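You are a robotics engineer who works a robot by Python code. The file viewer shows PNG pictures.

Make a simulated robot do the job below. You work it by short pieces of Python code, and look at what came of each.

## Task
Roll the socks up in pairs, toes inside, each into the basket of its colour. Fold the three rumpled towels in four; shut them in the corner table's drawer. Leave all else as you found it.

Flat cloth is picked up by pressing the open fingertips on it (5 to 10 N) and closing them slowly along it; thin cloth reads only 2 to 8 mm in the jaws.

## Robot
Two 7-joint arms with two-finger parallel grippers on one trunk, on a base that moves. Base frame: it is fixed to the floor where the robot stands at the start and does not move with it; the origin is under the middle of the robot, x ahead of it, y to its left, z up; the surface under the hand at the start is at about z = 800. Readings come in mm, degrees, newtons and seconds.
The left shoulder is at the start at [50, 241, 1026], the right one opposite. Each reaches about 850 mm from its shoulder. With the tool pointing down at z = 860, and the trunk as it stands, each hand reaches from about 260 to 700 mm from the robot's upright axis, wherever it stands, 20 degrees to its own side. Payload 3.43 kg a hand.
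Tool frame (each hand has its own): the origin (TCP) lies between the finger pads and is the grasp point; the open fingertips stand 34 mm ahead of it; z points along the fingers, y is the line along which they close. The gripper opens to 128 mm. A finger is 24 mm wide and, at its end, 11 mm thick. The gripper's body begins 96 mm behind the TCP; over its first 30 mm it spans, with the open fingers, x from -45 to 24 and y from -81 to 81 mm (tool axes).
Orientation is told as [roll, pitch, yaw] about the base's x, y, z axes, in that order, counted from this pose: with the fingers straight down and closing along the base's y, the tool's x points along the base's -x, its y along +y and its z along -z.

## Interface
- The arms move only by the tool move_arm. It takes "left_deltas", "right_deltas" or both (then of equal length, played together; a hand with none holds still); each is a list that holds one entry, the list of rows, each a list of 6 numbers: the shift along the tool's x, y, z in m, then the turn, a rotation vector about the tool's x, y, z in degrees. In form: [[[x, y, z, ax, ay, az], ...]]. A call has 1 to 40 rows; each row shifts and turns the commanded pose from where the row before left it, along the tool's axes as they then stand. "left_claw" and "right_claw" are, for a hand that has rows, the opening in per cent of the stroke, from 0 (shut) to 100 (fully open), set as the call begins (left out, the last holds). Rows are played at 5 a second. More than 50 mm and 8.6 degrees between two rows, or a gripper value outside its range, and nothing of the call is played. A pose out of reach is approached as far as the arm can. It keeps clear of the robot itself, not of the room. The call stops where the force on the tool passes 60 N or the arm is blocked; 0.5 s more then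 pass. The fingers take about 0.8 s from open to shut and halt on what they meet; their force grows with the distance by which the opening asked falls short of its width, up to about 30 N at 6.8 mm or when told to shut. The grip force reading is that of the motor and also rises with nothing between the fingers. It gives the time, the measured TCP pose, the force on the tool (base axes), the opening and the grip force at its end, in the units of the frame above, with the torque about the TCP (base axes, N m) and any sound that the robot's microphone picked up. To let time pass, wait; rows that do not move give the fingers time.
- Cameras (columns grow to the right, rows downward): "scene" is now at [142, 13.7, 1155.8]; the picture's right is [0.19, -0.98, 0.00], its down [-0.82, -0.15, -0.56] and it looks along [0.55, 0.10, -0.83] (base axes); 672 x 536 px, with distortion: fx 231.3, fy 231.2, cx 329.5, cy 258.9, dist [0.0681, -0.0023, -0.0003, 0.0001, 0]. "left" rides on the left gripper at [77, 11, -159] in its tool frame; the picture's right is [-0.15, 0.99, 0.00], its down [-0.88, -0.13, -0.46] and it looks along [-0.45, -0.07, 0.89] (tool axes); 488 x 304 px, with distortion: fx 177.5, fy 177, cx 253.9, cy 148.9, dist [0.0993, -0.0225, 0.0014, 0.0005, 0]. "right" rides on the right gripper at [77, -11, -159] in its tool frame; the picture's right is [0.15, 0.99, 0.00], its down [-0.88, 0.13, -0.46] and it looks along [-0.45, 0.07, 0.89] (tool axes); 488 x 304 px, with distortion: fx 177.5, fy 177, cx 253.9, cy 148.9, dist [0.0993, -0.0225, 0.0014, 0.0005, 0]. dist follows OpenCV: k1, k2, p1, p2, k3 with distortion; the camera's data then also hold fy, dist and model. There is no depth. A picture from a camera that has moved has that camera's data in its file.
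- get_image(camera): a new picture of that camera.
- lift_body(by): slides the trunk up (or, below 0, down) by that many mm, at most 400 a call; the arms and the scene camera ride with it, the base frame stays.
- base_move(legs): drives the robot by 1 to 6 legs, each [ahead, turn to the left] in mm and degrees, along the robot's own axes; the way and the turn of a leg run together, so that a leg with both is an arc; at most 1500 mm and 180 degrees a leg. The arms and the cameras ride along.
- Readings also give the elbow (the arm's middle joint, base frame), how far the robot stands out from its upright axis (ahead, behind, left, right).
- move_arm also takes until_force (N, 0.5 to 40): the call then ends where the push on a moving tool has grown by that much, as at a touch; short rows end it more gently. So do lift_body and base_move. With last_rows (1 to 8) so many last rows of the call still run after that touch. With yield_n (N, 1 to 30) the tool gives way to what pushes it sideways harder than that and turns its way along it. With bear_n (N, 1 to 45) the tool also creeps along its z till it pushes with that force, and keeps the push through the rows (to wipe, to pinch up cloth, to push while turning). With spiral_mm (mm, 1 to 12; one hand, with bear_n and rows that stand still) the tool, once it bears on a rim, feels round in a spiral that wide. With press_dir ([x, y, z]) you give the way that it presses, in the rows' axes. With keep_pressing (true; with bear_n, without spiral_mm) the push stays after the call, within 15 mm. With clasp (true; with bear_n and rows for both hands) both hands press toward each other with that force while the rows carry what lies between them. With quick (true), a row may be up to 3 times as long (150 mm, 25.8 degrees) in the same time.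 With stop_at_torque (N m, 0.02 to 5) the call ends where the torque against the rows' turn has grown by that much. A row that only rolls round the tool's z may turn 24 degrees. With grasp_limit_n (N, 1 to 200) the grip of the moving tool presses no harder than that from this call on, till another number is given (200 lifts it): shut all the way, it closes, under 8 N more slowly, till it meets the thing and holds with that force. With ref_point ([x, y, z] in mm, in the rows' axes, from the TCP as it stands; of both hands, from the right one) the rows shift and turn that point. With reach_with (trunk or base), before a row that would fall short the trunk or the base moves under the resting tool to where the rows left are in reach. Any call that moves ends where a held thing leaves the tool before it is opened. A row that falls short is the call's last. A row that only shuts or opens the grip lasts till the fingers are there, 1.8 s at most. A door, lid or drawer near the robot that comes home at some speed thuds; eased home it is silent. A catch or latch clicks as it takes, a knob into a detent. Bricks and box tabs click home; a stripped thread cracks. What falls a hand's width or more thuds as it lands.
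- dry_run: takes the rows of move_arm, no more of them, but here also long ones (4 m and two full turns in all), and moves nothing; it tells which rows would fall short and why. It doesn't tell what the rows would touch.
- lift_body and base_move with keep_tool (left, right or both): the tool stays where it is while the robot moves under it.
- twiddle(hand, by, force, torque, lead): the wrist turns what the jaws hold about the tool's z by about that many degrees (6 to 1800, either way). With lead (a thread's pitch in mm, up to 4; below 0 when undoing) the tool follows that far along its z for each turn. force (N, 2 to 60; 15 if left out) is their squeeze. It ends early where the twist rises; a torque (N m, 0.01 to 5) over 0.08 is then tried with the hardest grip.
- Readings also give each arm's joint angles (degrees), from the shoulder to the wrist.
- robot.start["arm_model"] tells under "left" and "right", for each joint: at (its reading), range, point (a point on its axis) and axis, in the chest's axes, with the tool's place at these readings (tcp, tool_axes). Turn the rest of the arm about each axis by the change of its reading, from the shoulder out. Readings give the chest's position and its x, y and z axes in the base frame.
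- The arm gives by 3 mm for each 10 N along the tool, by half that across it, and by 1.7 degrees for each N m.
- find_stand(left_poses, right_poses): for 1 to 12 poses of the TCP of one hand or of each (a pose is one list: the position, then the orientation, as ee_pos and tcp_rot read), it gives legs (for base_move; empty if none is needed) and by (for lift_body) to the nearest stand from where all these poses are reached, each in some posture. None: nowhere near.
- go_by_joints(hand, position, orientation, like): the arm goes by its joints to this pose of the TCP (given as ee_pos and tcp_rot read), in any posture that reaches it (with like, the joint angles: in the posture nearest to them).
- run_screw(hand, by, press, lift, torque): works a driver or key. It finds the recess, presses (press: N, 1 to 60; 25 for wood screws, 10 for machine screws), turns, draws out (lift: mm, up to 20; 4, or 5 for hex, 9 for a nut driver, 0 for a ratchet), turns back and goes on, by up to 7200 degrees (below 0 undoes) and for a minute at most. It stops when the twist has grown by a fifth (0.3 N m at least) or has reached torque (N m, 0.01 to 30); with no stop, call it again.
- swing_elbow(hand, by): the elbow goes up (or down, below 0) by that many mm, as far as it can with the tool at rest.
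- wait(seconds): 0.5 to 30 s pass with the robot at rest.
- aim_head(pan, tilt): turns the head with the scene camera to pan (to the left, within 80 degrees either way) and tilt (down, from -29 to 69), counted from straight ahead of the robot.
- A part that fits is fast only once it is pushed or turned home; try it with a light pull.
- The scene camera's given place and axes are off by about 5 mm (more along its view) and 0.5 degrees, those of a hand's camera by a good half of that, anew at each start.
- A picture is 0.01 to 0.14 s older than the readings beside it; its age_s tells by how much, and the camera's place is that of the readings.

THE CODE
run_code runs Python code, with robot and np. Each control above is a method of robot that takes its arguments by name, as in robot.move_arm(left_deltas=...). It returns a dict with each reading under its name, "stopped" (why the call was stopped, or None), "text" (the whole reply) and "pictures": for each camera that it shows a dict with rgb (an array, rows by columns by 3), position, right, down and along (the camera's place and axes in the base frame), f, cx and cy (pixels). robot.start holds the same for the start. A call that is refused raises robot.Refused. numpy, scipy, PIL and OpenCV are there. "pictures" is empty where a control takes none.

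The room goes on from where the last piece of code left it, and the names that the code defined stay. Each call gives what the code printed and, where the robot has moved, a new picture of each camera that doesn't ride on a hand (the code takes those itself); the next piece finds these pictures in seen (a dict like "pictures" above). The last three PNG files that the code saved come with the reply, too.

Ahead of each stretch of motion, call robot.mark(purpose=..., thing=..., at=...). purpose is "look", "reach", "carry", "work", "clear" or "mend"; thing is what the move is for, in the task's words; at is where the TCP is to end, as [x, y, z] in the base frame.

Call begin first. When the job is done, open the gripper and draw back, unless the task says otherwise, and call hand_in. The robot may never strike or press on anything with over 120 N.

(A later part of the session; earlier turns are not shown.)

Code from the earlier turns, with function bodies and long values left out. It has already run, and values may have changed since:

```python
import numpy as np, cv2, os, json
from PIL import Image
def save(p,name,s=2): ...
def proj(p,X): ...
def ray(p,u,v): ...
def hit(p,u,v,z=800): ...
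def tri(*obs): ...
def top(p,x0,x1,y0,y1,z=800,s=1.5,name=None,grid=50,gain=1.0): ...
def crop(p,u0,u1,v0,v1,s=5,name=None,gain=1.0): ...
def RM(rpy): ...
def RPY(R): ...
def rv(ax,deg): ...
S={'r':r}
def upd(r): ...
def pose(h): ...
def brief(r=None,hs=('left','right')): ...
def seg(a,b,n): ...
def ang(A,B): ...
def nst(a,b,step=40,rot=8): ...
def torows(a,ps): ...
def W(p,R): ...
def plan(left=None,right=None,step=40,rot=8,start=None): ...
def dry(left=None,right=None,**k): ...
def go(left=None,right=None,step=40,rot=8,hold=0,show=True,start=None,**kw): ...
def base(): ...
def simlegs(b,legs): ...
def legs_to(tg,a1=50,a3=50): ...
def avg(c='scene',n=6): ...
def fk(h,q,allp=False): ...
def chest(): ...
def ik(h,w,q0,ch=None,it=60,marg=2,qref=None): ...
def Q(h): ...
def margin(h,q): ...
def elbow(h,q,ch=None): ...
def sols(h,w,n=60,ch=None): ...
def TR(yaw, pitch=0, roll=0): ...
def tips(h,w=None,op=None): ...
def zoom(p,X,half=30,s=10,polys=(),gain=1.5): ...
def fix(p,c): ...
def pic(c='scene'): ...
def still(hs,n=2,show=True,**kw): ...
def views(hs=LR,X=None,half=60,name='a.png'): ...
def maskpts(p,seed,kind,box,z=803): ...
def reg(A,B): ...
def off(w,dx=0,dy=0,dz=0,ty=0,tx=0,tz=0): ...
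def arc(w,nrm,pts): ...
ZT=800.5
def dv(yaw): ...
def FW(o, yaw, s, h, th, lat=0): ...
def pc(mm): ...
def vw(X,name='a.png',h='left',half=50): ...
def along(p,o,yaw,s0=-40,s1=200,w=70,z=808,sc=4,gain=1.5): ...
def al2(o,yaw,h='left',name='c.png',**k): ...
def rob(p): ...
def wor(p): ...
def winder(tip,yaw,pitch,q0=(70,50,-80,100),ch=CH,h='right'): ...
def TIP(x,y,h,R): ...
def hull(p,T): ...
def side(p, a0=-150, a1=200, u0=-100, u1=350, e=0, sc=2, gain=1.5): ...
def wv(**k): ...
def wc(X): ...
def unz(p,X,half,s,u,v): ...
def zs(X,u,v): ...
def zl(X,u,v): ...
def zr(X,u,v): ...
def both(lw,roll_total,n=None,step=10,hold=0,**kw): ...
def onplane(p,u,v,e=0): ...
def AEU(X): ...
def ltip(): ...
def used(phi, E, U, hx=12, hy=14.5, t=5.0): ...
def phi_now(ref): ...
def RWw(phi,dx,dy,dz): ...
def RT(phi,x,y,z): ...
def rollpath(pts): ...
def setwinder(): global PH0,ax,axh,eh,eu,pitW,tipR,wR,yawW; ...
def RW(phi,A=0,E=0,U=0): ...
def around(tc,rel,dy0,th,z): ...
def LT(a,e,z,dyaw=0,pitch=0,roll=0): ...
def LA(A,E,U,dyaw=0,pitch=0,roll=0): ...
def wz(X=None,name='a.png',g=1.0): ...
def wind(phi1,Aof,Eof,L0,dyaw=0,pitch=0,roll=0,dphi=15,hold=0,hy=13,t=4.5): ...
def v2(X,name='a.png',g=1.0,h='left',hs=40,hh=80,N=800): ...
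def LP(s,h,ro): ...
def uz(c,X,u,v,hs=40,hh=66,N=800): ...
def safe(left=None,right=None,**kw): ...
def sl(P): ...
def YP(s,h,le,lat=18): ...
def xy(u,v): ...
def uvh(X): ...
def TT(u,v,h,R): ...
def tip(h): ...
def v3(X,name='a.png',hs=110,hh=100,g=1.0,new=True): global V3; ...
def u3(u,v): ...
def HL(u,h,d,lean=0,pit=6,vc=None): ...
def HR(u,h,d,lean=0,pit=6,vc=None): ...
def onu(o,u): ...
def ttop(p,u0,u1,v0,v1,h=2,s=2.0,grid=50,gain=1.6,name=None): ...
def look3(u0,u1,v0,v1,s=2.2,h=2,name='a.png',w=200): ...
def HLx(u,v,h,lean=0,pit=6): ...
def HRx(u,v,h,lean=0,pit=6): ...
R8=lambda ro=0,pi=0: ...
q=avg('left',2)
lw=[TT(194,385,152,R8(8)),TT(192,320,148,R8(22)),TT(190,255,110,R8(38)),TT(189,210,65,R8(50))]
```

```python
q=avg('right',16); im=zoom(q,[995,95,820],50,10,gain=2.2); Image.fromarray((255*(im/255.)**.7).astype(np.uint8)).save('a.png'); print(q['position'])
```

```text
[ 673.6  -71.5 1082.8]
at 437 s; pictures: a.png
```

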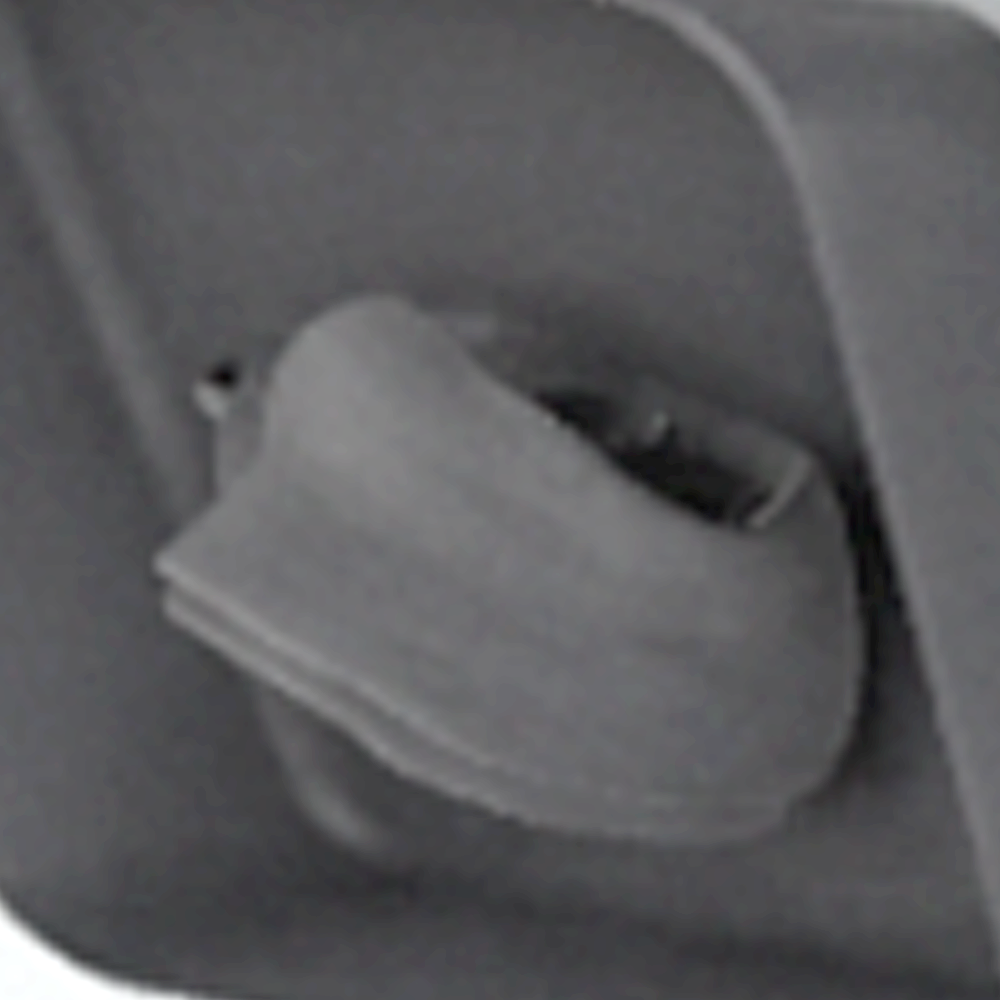

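```python
rw=[TT(290,-330,110,TR(100,0,-6)),TIP(885,-150,105,TR(108,0,-4))]
lw=[TT(180,130,140,TR(-30,25,15)),TT(170,150,200,TR(-75,50,0))]
robot.mark(purpose='reach',thing='brown towel, a corner',at=rw[-1][0].round().tolist())
safe(left=lw,right=rw,step=35,rot=8.5,right_claw=pc(46),left_claw=pc(56))
q=avg('right',6); S['right']=q; qB=q
save(q,'b.png',3); top(q,800,1140,-290,-30,z=805,s=3,gain=1.7,name='a.png',grid=25);
im=zoom(q,[995,95,820],50,10,gain=2.2); Image.fromarray((255*(im/255.)**.7).astype(np.uint8)).save('c.png')
```

```text
t 440.4 stopped None
  left [594.6, 429.8, 1021.2] [-0.1, -50.3, -74.7] F [-2.2, -0.1, 3.1] open 55.8 g 0.0 q [104.8, 78.6, -102.1, 112.6, 135.6, -60.8, -60.4] elb [268.0, 716.0, 1165.0]
  right [883.3, -149.4, 939.1] [-4.2, -0.4, 108.3] F [0.0, 0.6, -0.2] open 45.9 g 0.1 q [81.5, 39.1, -62.8, 49.1, -109.0, 97.6, 86.6] elb [577.0, -213.0, 1120.0]
  >> left joints allow a turn about the tool's z of: [110.0, -240.0] | right joints allow a turn about the tool's z of: [90.0, -260.0]
at 440 s; pictures: scene, b.png, a.png, c.png
```

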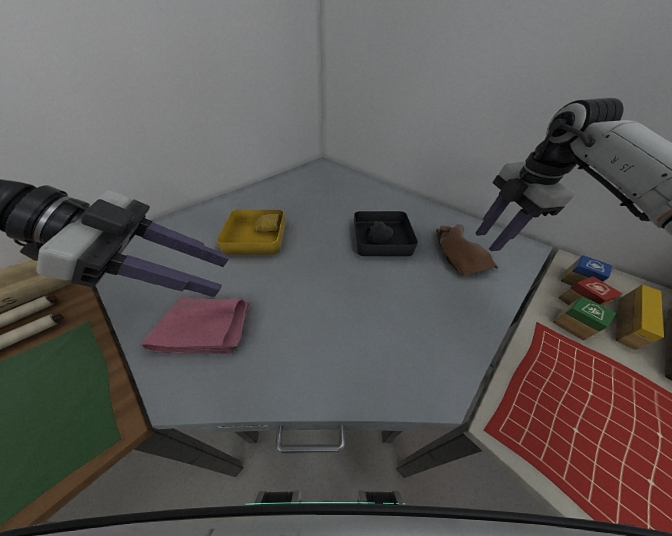

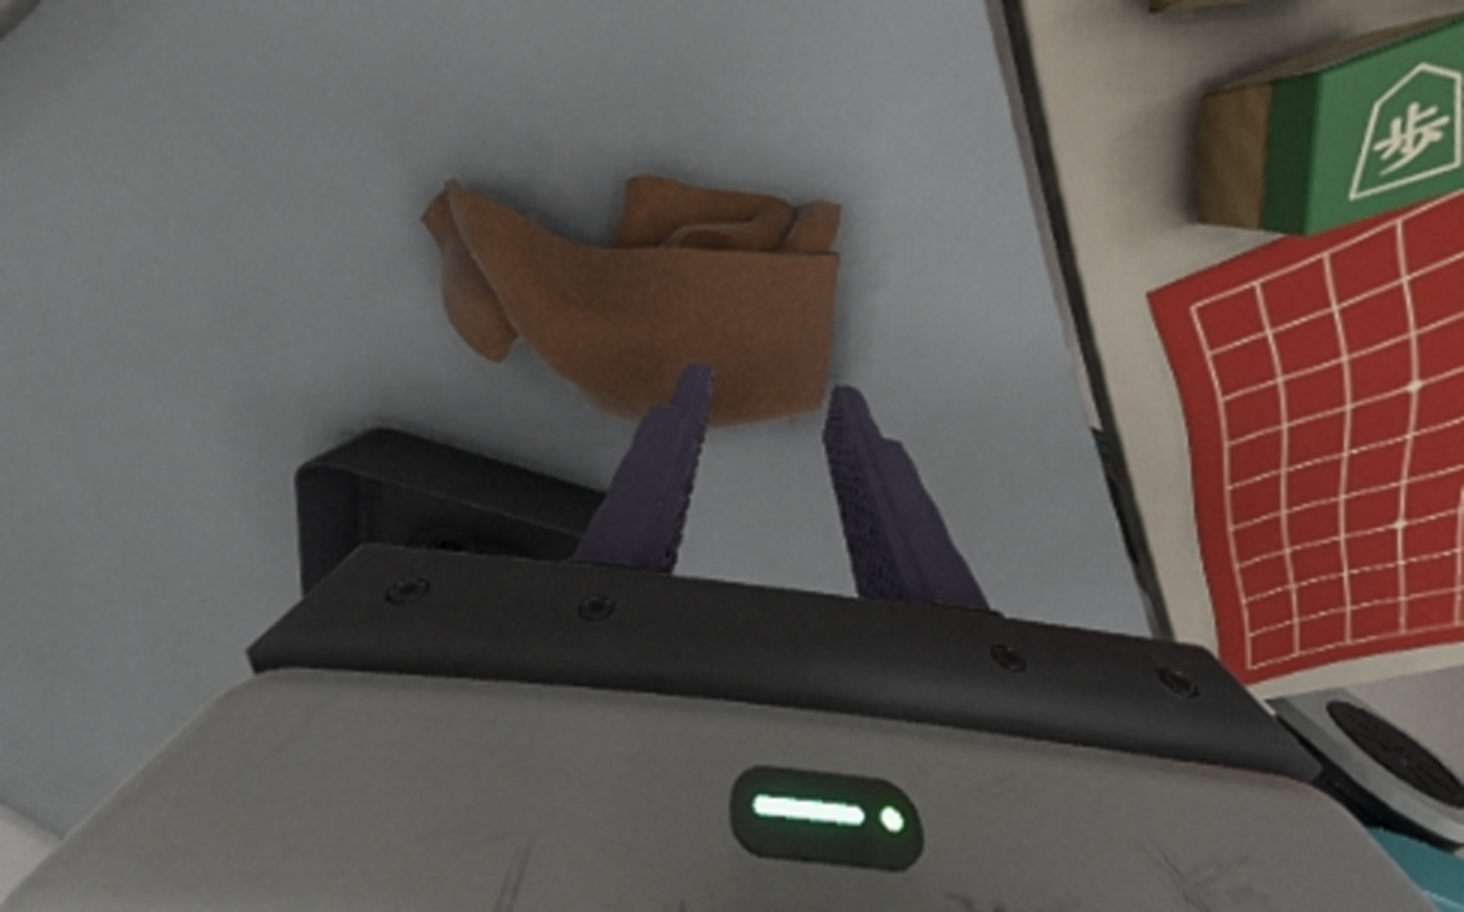

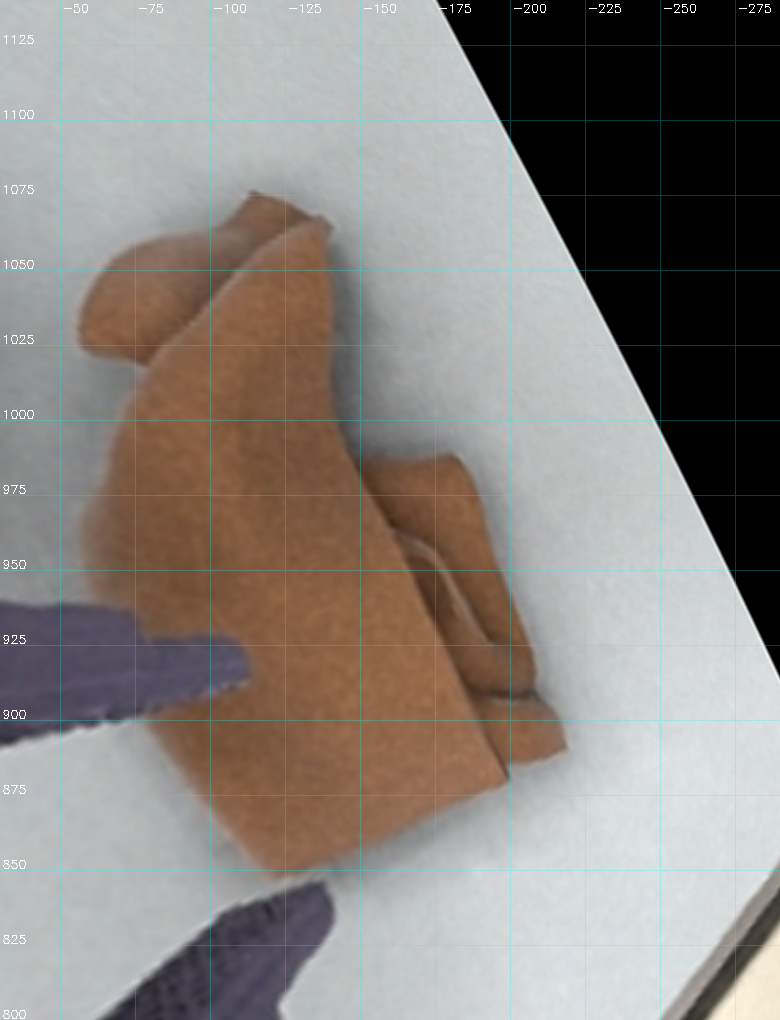

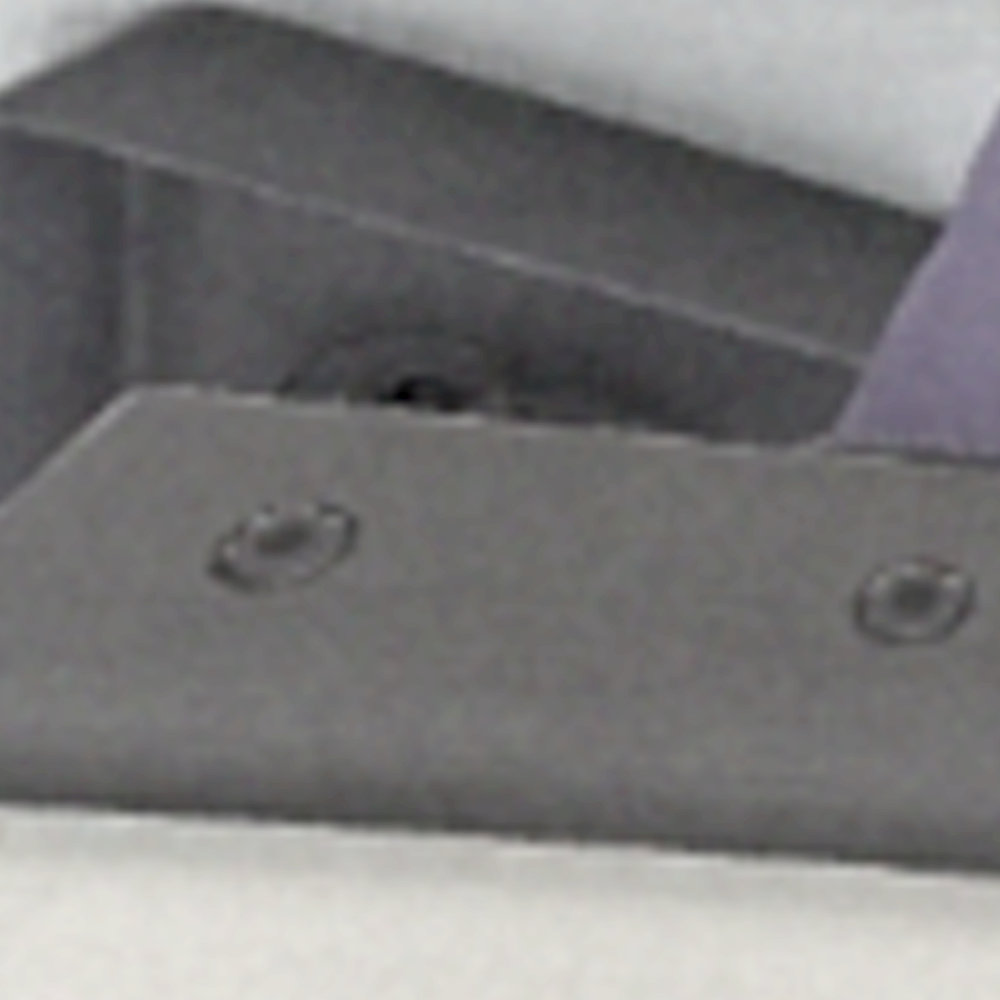

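```python
e1=np.array([np.cos(np.radians(25)),np.sin(np.radians(25))]); e2=np.array([-e1[1],e1[0]])
cB=np.array([882,-200.]); c=cB+15*e1+16*e2
RBr=TR(115,0,4)
safe(right=[TIP(*c,45,TR(115,0,1))],step=20,show=False)
q=avg('right',4); 
Image.fromarray(top(q,840,980,-250,-110,z=822,s=6,gain=1.7,grid=10)).save('a.png')
for z in(815,822,830): print(z,hit(qB,*proj(qB,[881,-199,805]),z).round(1))
S['right']=q; save(q,'b.png',3)
```

```text
815 [ 881.9 -199.8  815. ]
822 [ 882.6 -200.4  822. ]
830 [ 883.3 -201.1  830. ]
at 442 s; pictures: scene, a.png, b.png
```

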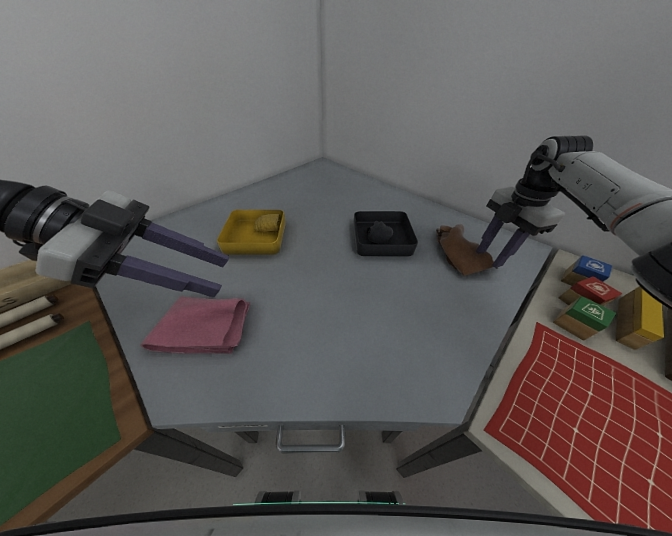

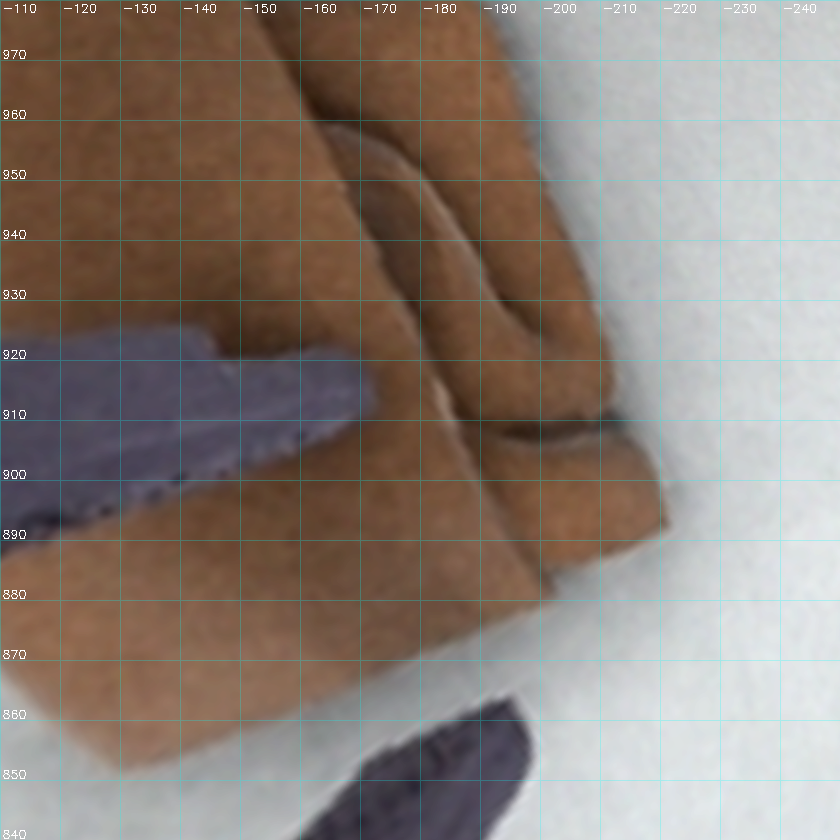

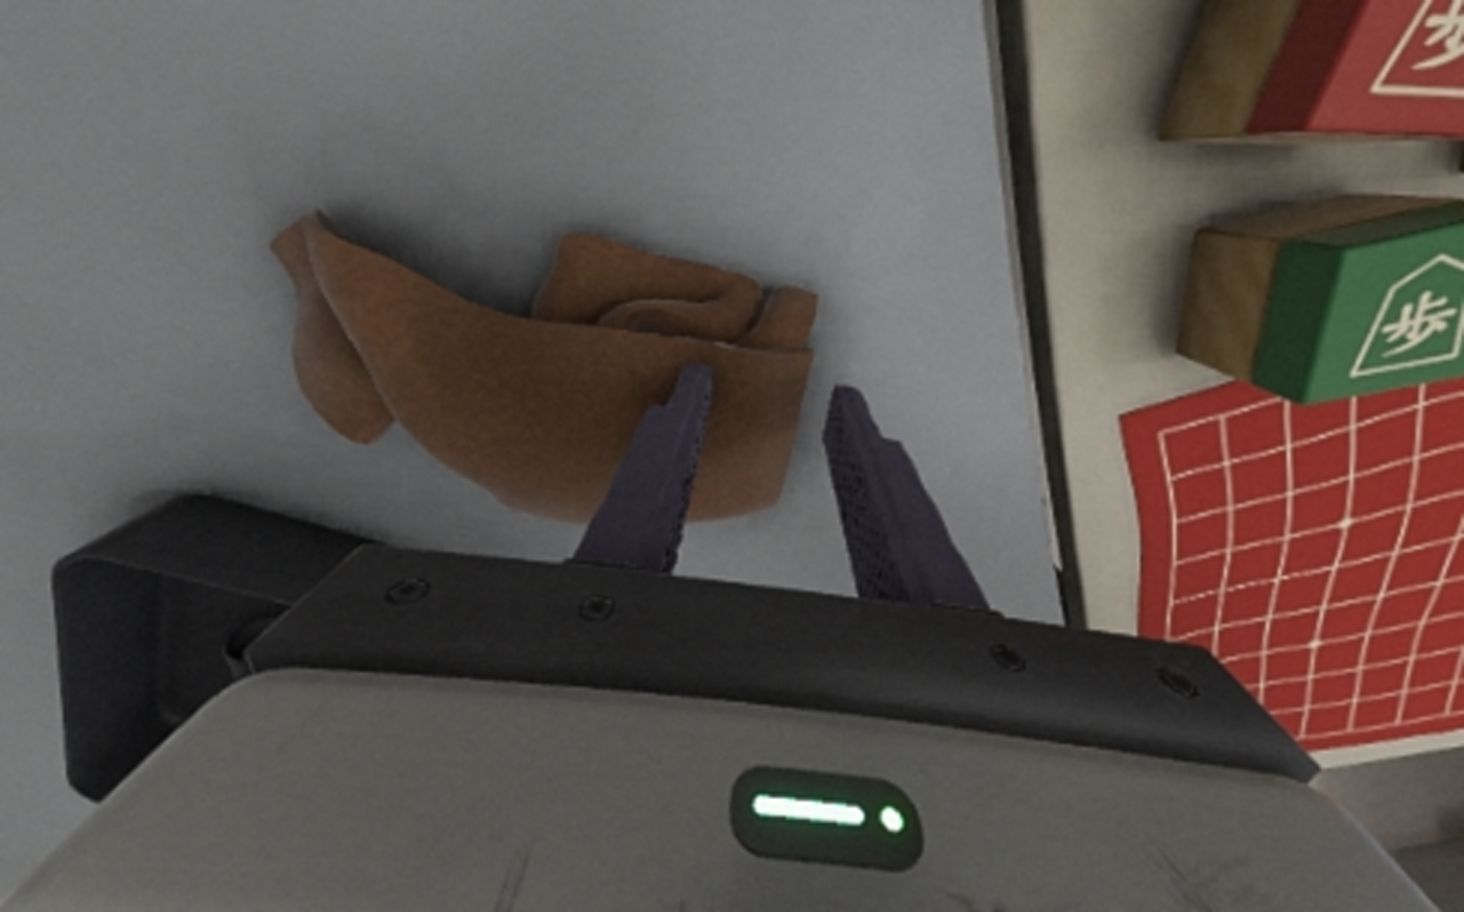

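```python
go(right=[TIP(*c,18,TR(115,0,-5))],step=10,show=False)
still(['right'],5,bear_n=6,grasp_limit_n=24)
print(uvh(tip('right')))
v3(tip('right'),hs=30,hh=55)
```

```text
t 443.9 stopped None
  right [887.2, -180.4, 848.9] [-5.3, 0.1, 115.0] F [-0.6, 0.2, 4.0] open 45.9 g 0.0 q [73.1, 40.0, -63.6, 44.0, -108.5, 85.9, 74.1] elb [568.0, -219.0, 1085.1]
  >> right joints allow a turn about the tool's z of: [100.0, -240.0]
[ 372.  -469.    14.5]
at 444 s; pictures: scene, a.png
```

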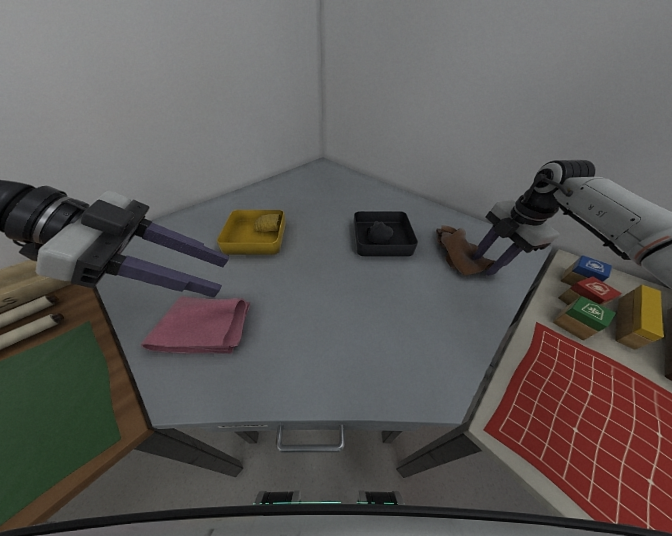

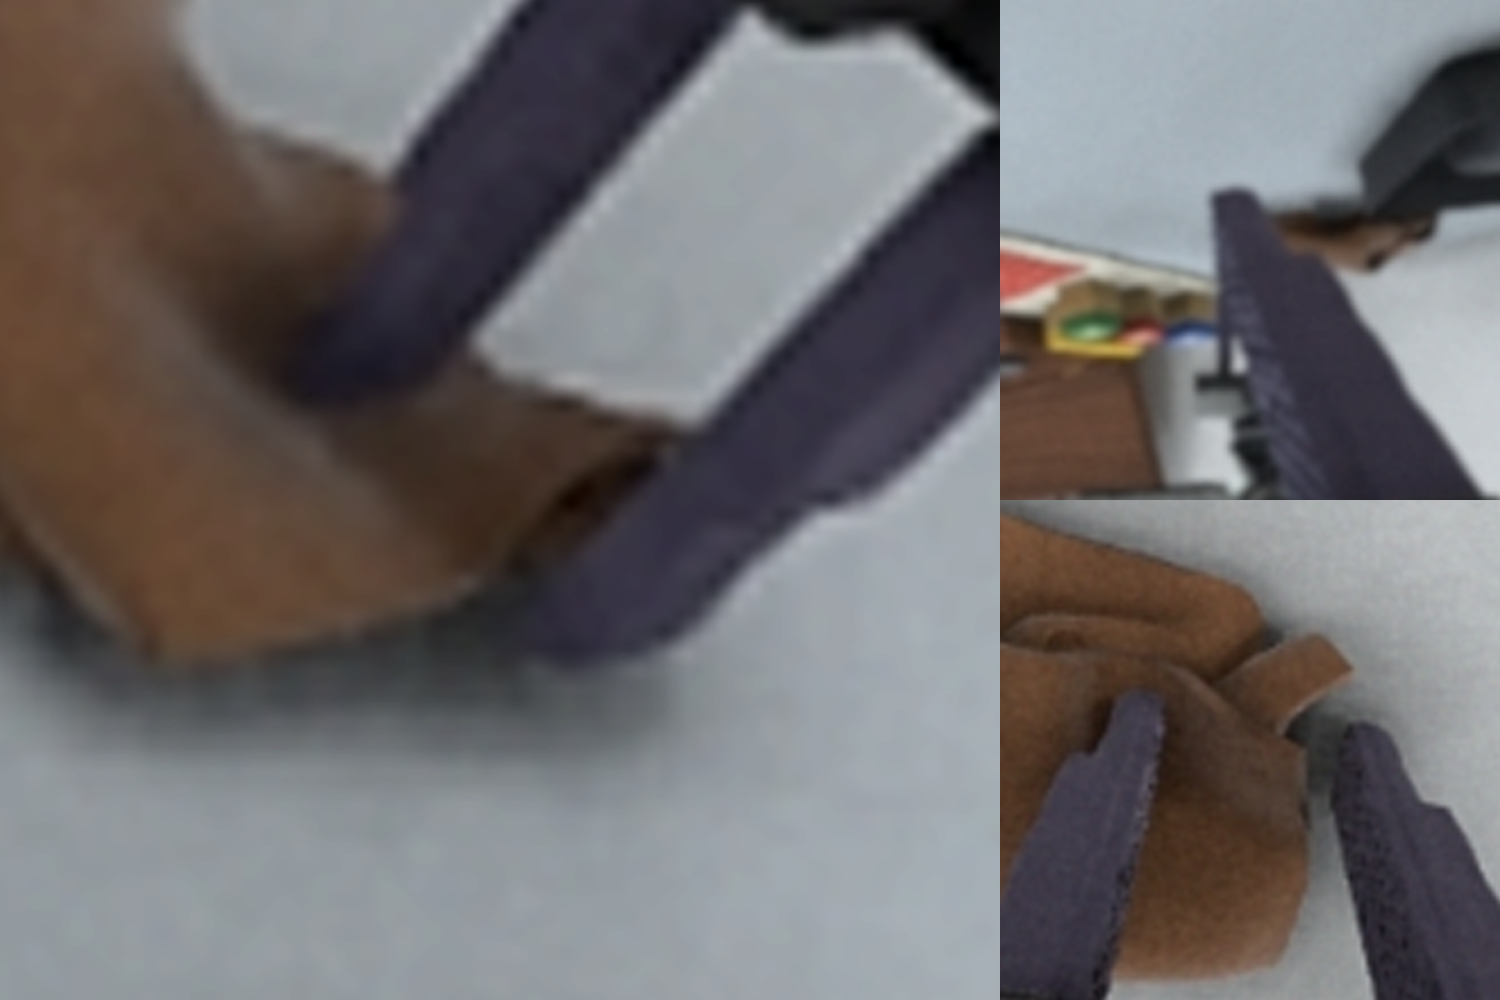

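```python
w=pose('right')
go(right=[off(w,dz=1.5)],hold=8,right_claw=0,grasp_limit_n=26)
v3(tip('right'),hs=30,hh=55,name='b.png')
robot.mark(purpose='carry',thing='brown towel to the free table area',at=TT(240,-150,430,TR(98,12))[0].round().tolist())
go(right=[off(w,dz=30),off(w,dz=75,dx=-8)],step=[12,20])
v3(tip('right')-[0,0,30],hs=45,hh=70)
```

```text
t 446.2 stopped None
  right [887.9, -179.5, 852.1] [-5.3, 0.3, 115.1] F [1.1, 1.4, 5.2] open 8.7 g 22.6 q [73.5, 39.9, -63.8, 43.9, -108.6, 86.3, 74.2] elb [569.0, -218.0, 1086.0]
  >> right joints allow a turn about the tool's z of: [100.0, -240.0]
t 447.8 stopped None
  right [879.0, -180.7, 921.6] [-5.1, -0.1, 114.8] F [-0.3, 1.0, 0.6] open 6.8 g 24.4 q [79.2, 43.0, -62.9, 49.9, -107.6, 94.7, 77.1] elb [566.0, -232.0, 1113.0]
  >> right joints allow a turn about the tool's z of: [100.0, -250.0]
at 448 s; pictures: scene, b.png, a.png
```

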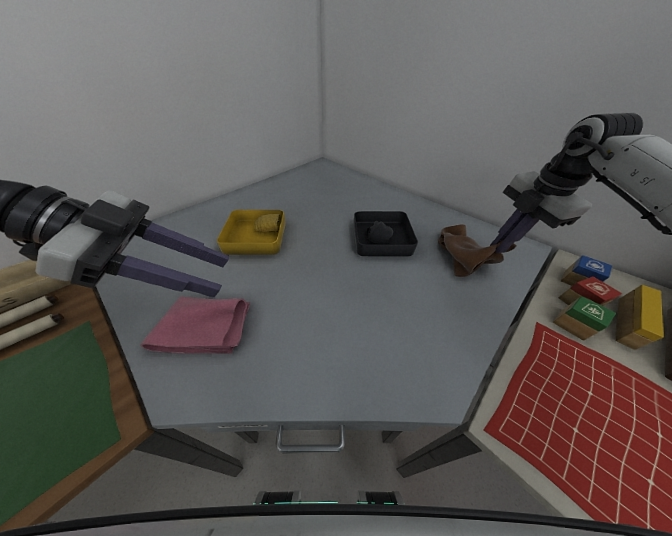

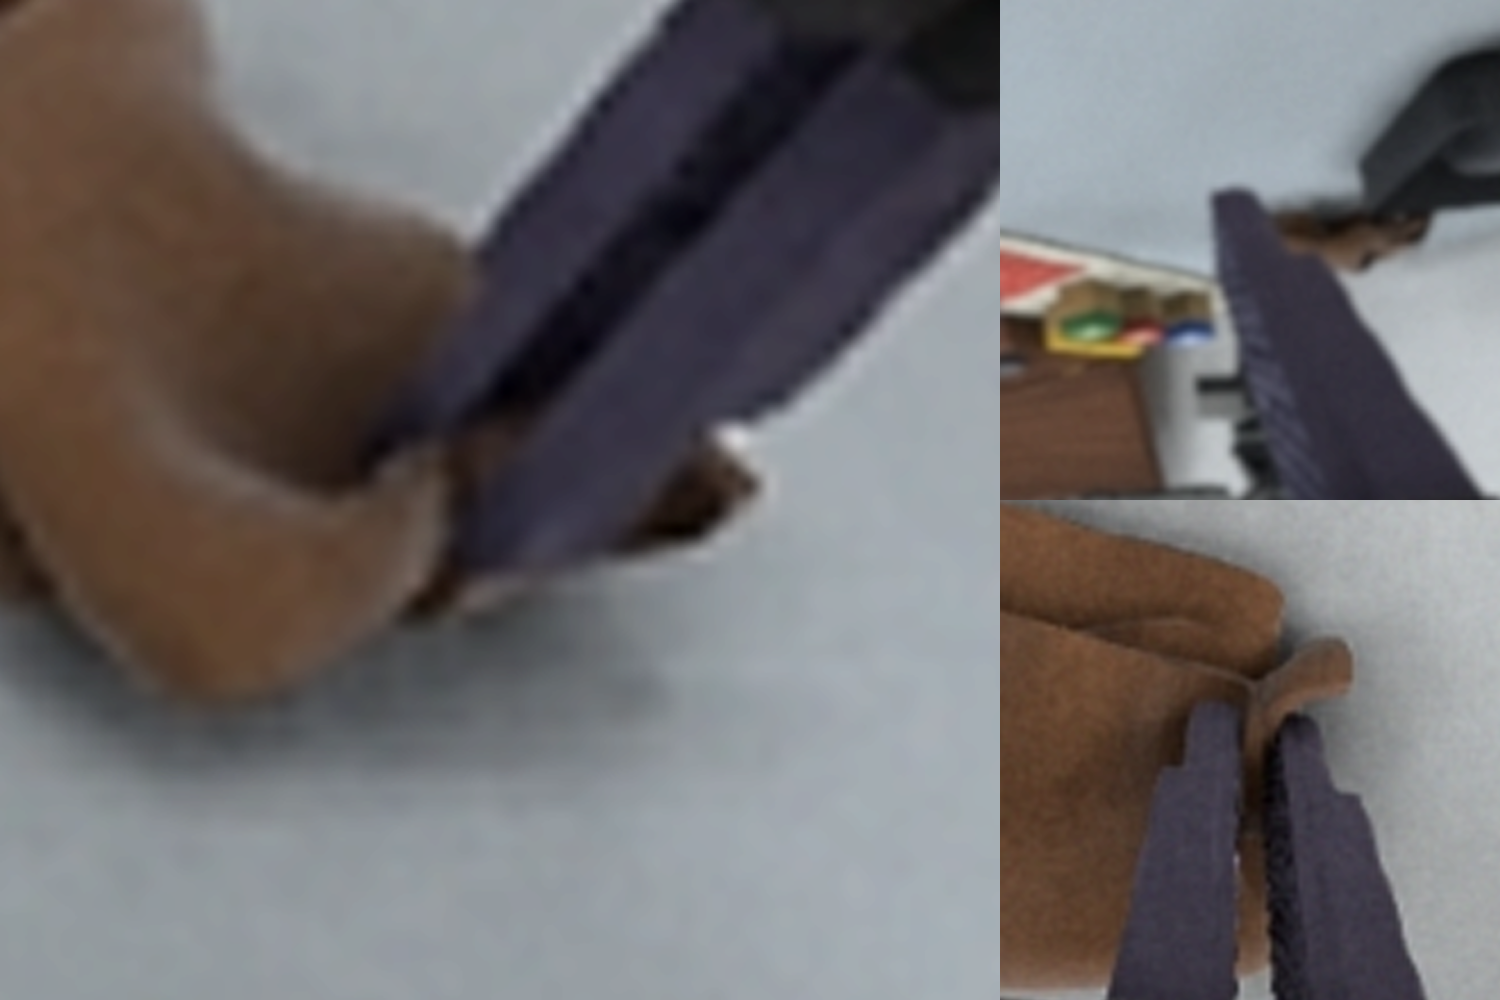

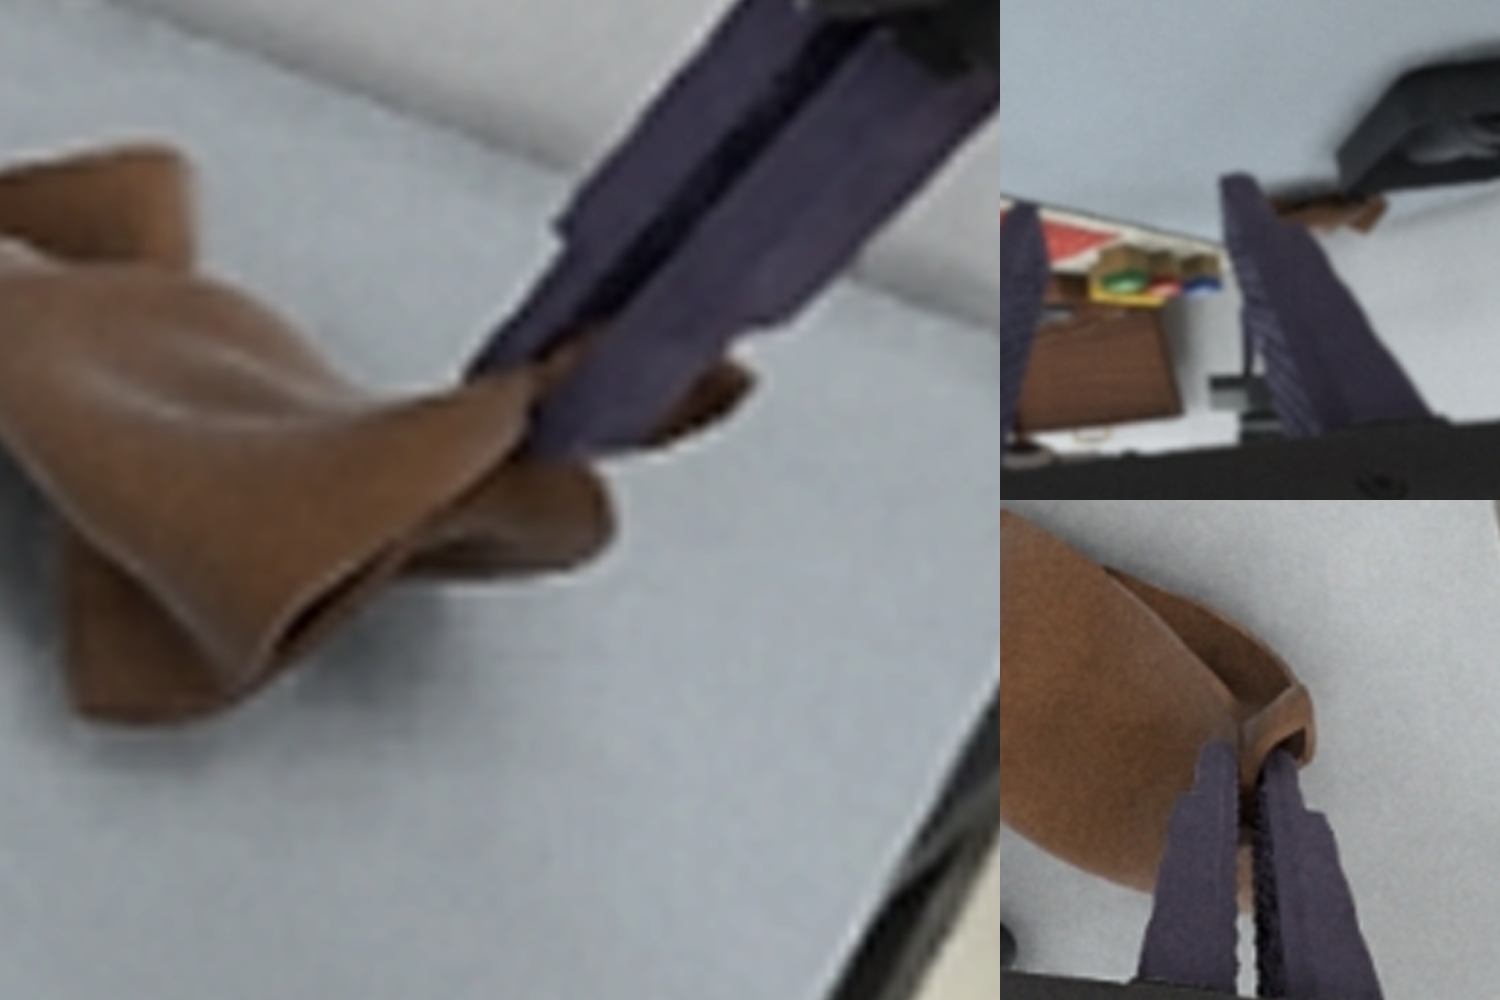

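```python
rw=[TIP(850,-170,230,TR(112,0,-3)),TIP(780,-90,360,TR(105,6,0)),TT(245,-140,410,TR(98,12))]
safe(right=rw,step=[30,30,22],hold=3)
upd(robot.wait(seconds=2))
v3(tip('right')-[0,0,170],hs=115,hh=100)
```

```text
t 453.3 stopped None
  right [717.9, 121.2, 1243.3] [-0.1, -11.9, 98.2] F [-0.1, 0.7, -0.5] open 6.5 g 27.1 q [131.3, 20.1, -99.5, 58.8, -49.4, 105.6, 135.3] elb [539.9, -124.0, 1343.0]
  >> right joints allow a turn about the tool's z of: [40.0, -310.0]
at 456 s; pictures: scene, a.png
```

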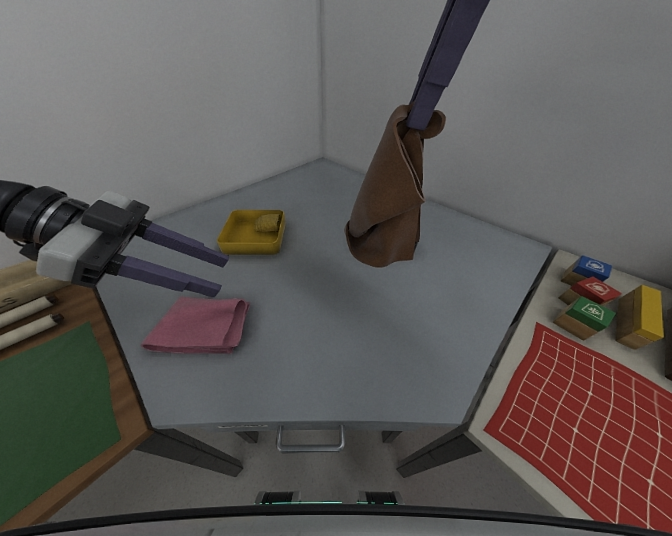

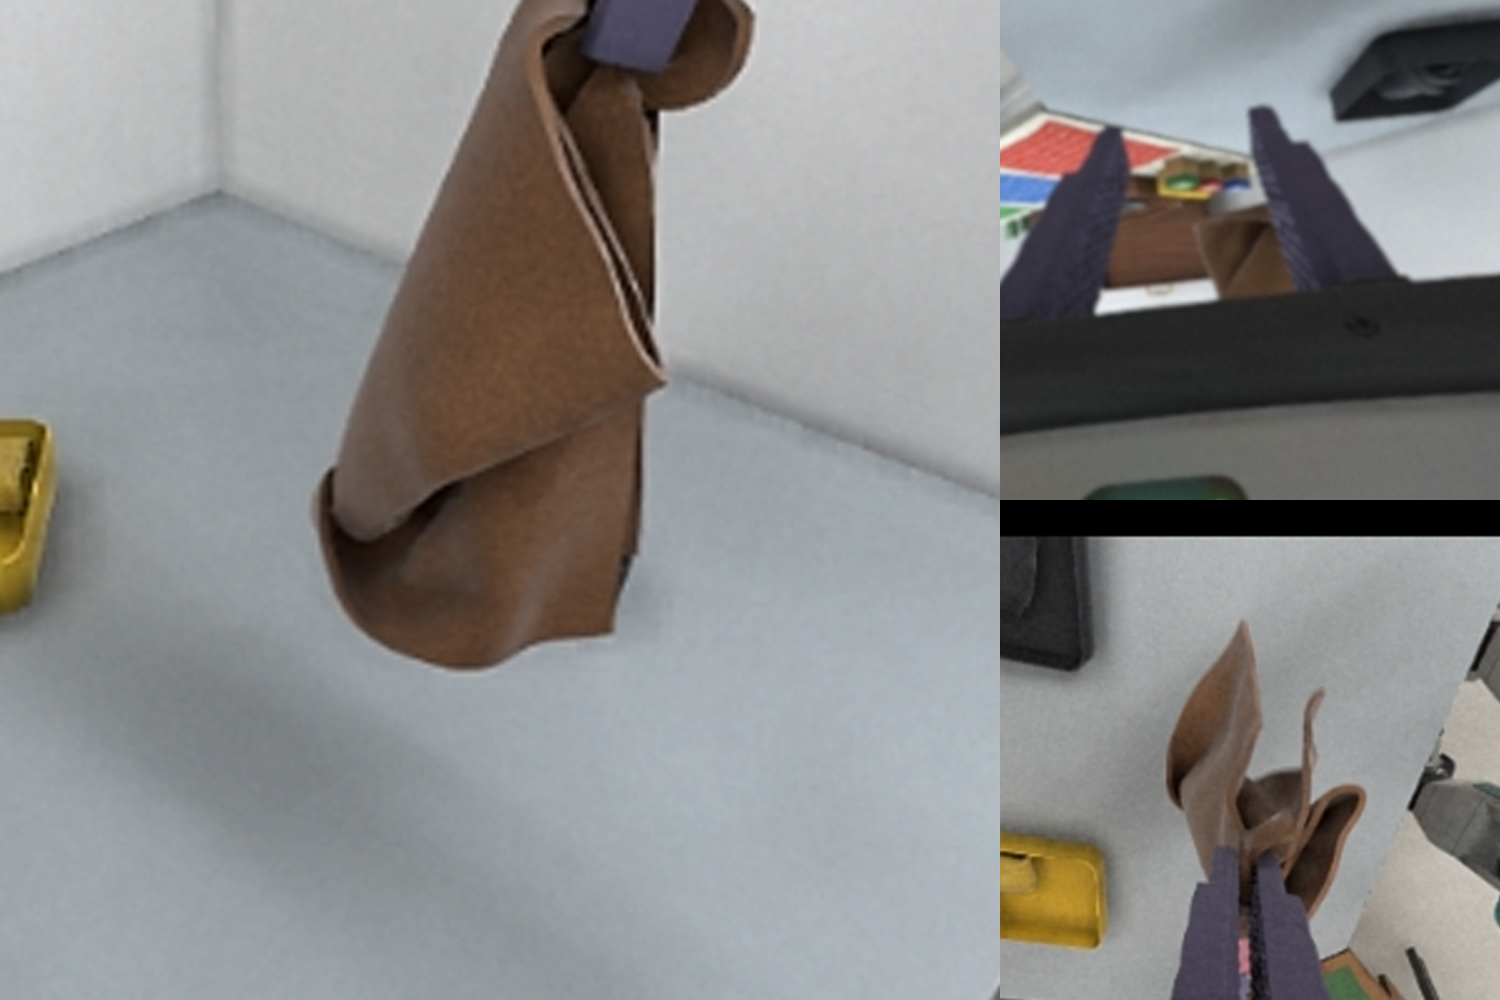

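```python
tr_=tip('right'); print('grip',uvh(tr_))
for nm,o in {'B':[(637,552),(1243,622)],'F':[(612,632),(1322,690)],'F2':[(612,632),(1322,690),(1197,226)],'fold':[(665,380),(1362,792)]}.items():
    a,e=tri(*[u3(*x) for x in o]); print(nm,uvh(a),e,round(np.linalg.norm(a-tr_)))
Image.fromarray(np.hstack([zoom(S['scene'],tr_-[0,0,20],40,10,gain=2.2),zoom(S['right'],tr_-[0,0,100],50,8,gain=1.8)])).save('a.png')
```

```text
grip [ 244.6 -140.5  409. ]
B [ 261.7 -210.9  198.7] [0.3, 0.3] 223
F [ 197.1 -180.2  211.7] [0.2, 0.2] 207
F2 [ 195.5 -180.   204.7] [6.4, 1.0, 6.6] 214
fold [ 179.5 -158.2  334.4] [1.0, 1.0] 101
at 456 s; pictures: a.png
```

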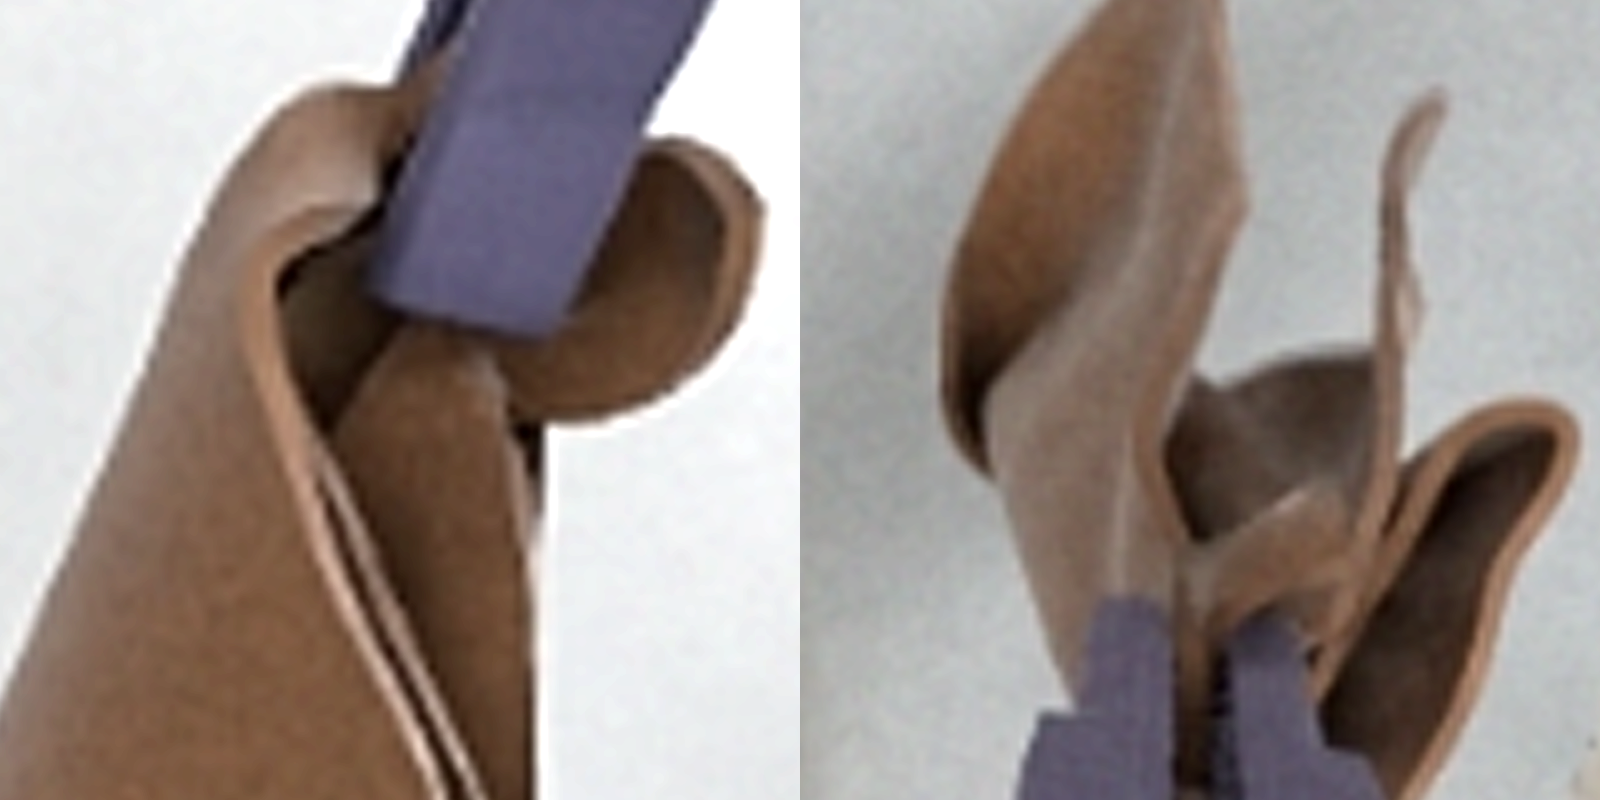

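```python
rw=[TT(285,-125,410,TR(-37,6))]
Rl=TR(-47,72); dl=Rl[:,2]
Fp=np.r_[xy(290,-63),ZT+212+16]
lw=[(Fp-80*dl-34*dl,Rl)]
robot.mark(purpose='reach',thing='brown towel, a single free corner',at=lw[0][0].round().tolist())
safe(left=lw,right=rw,step=15,rot=6.5,hold=2,left_claw=pc(50))
upd(robot.wait(seconds=1.5))
v3(Fp,hs=80,hh=80)
```

```text
NOT MOVED: right hand would fall short: row 6, 7, 8, 9, 10, 11, 12 (row 6: joint 3, 7 at its end (1 is at the shoulder); short by 4.0 mm and 12.0 degrees; another posture of the arm reaches the last pose; with reach_with the robot looks for a place from which the rows are in reach)
at 458 s; pictures: scene, a.png
```

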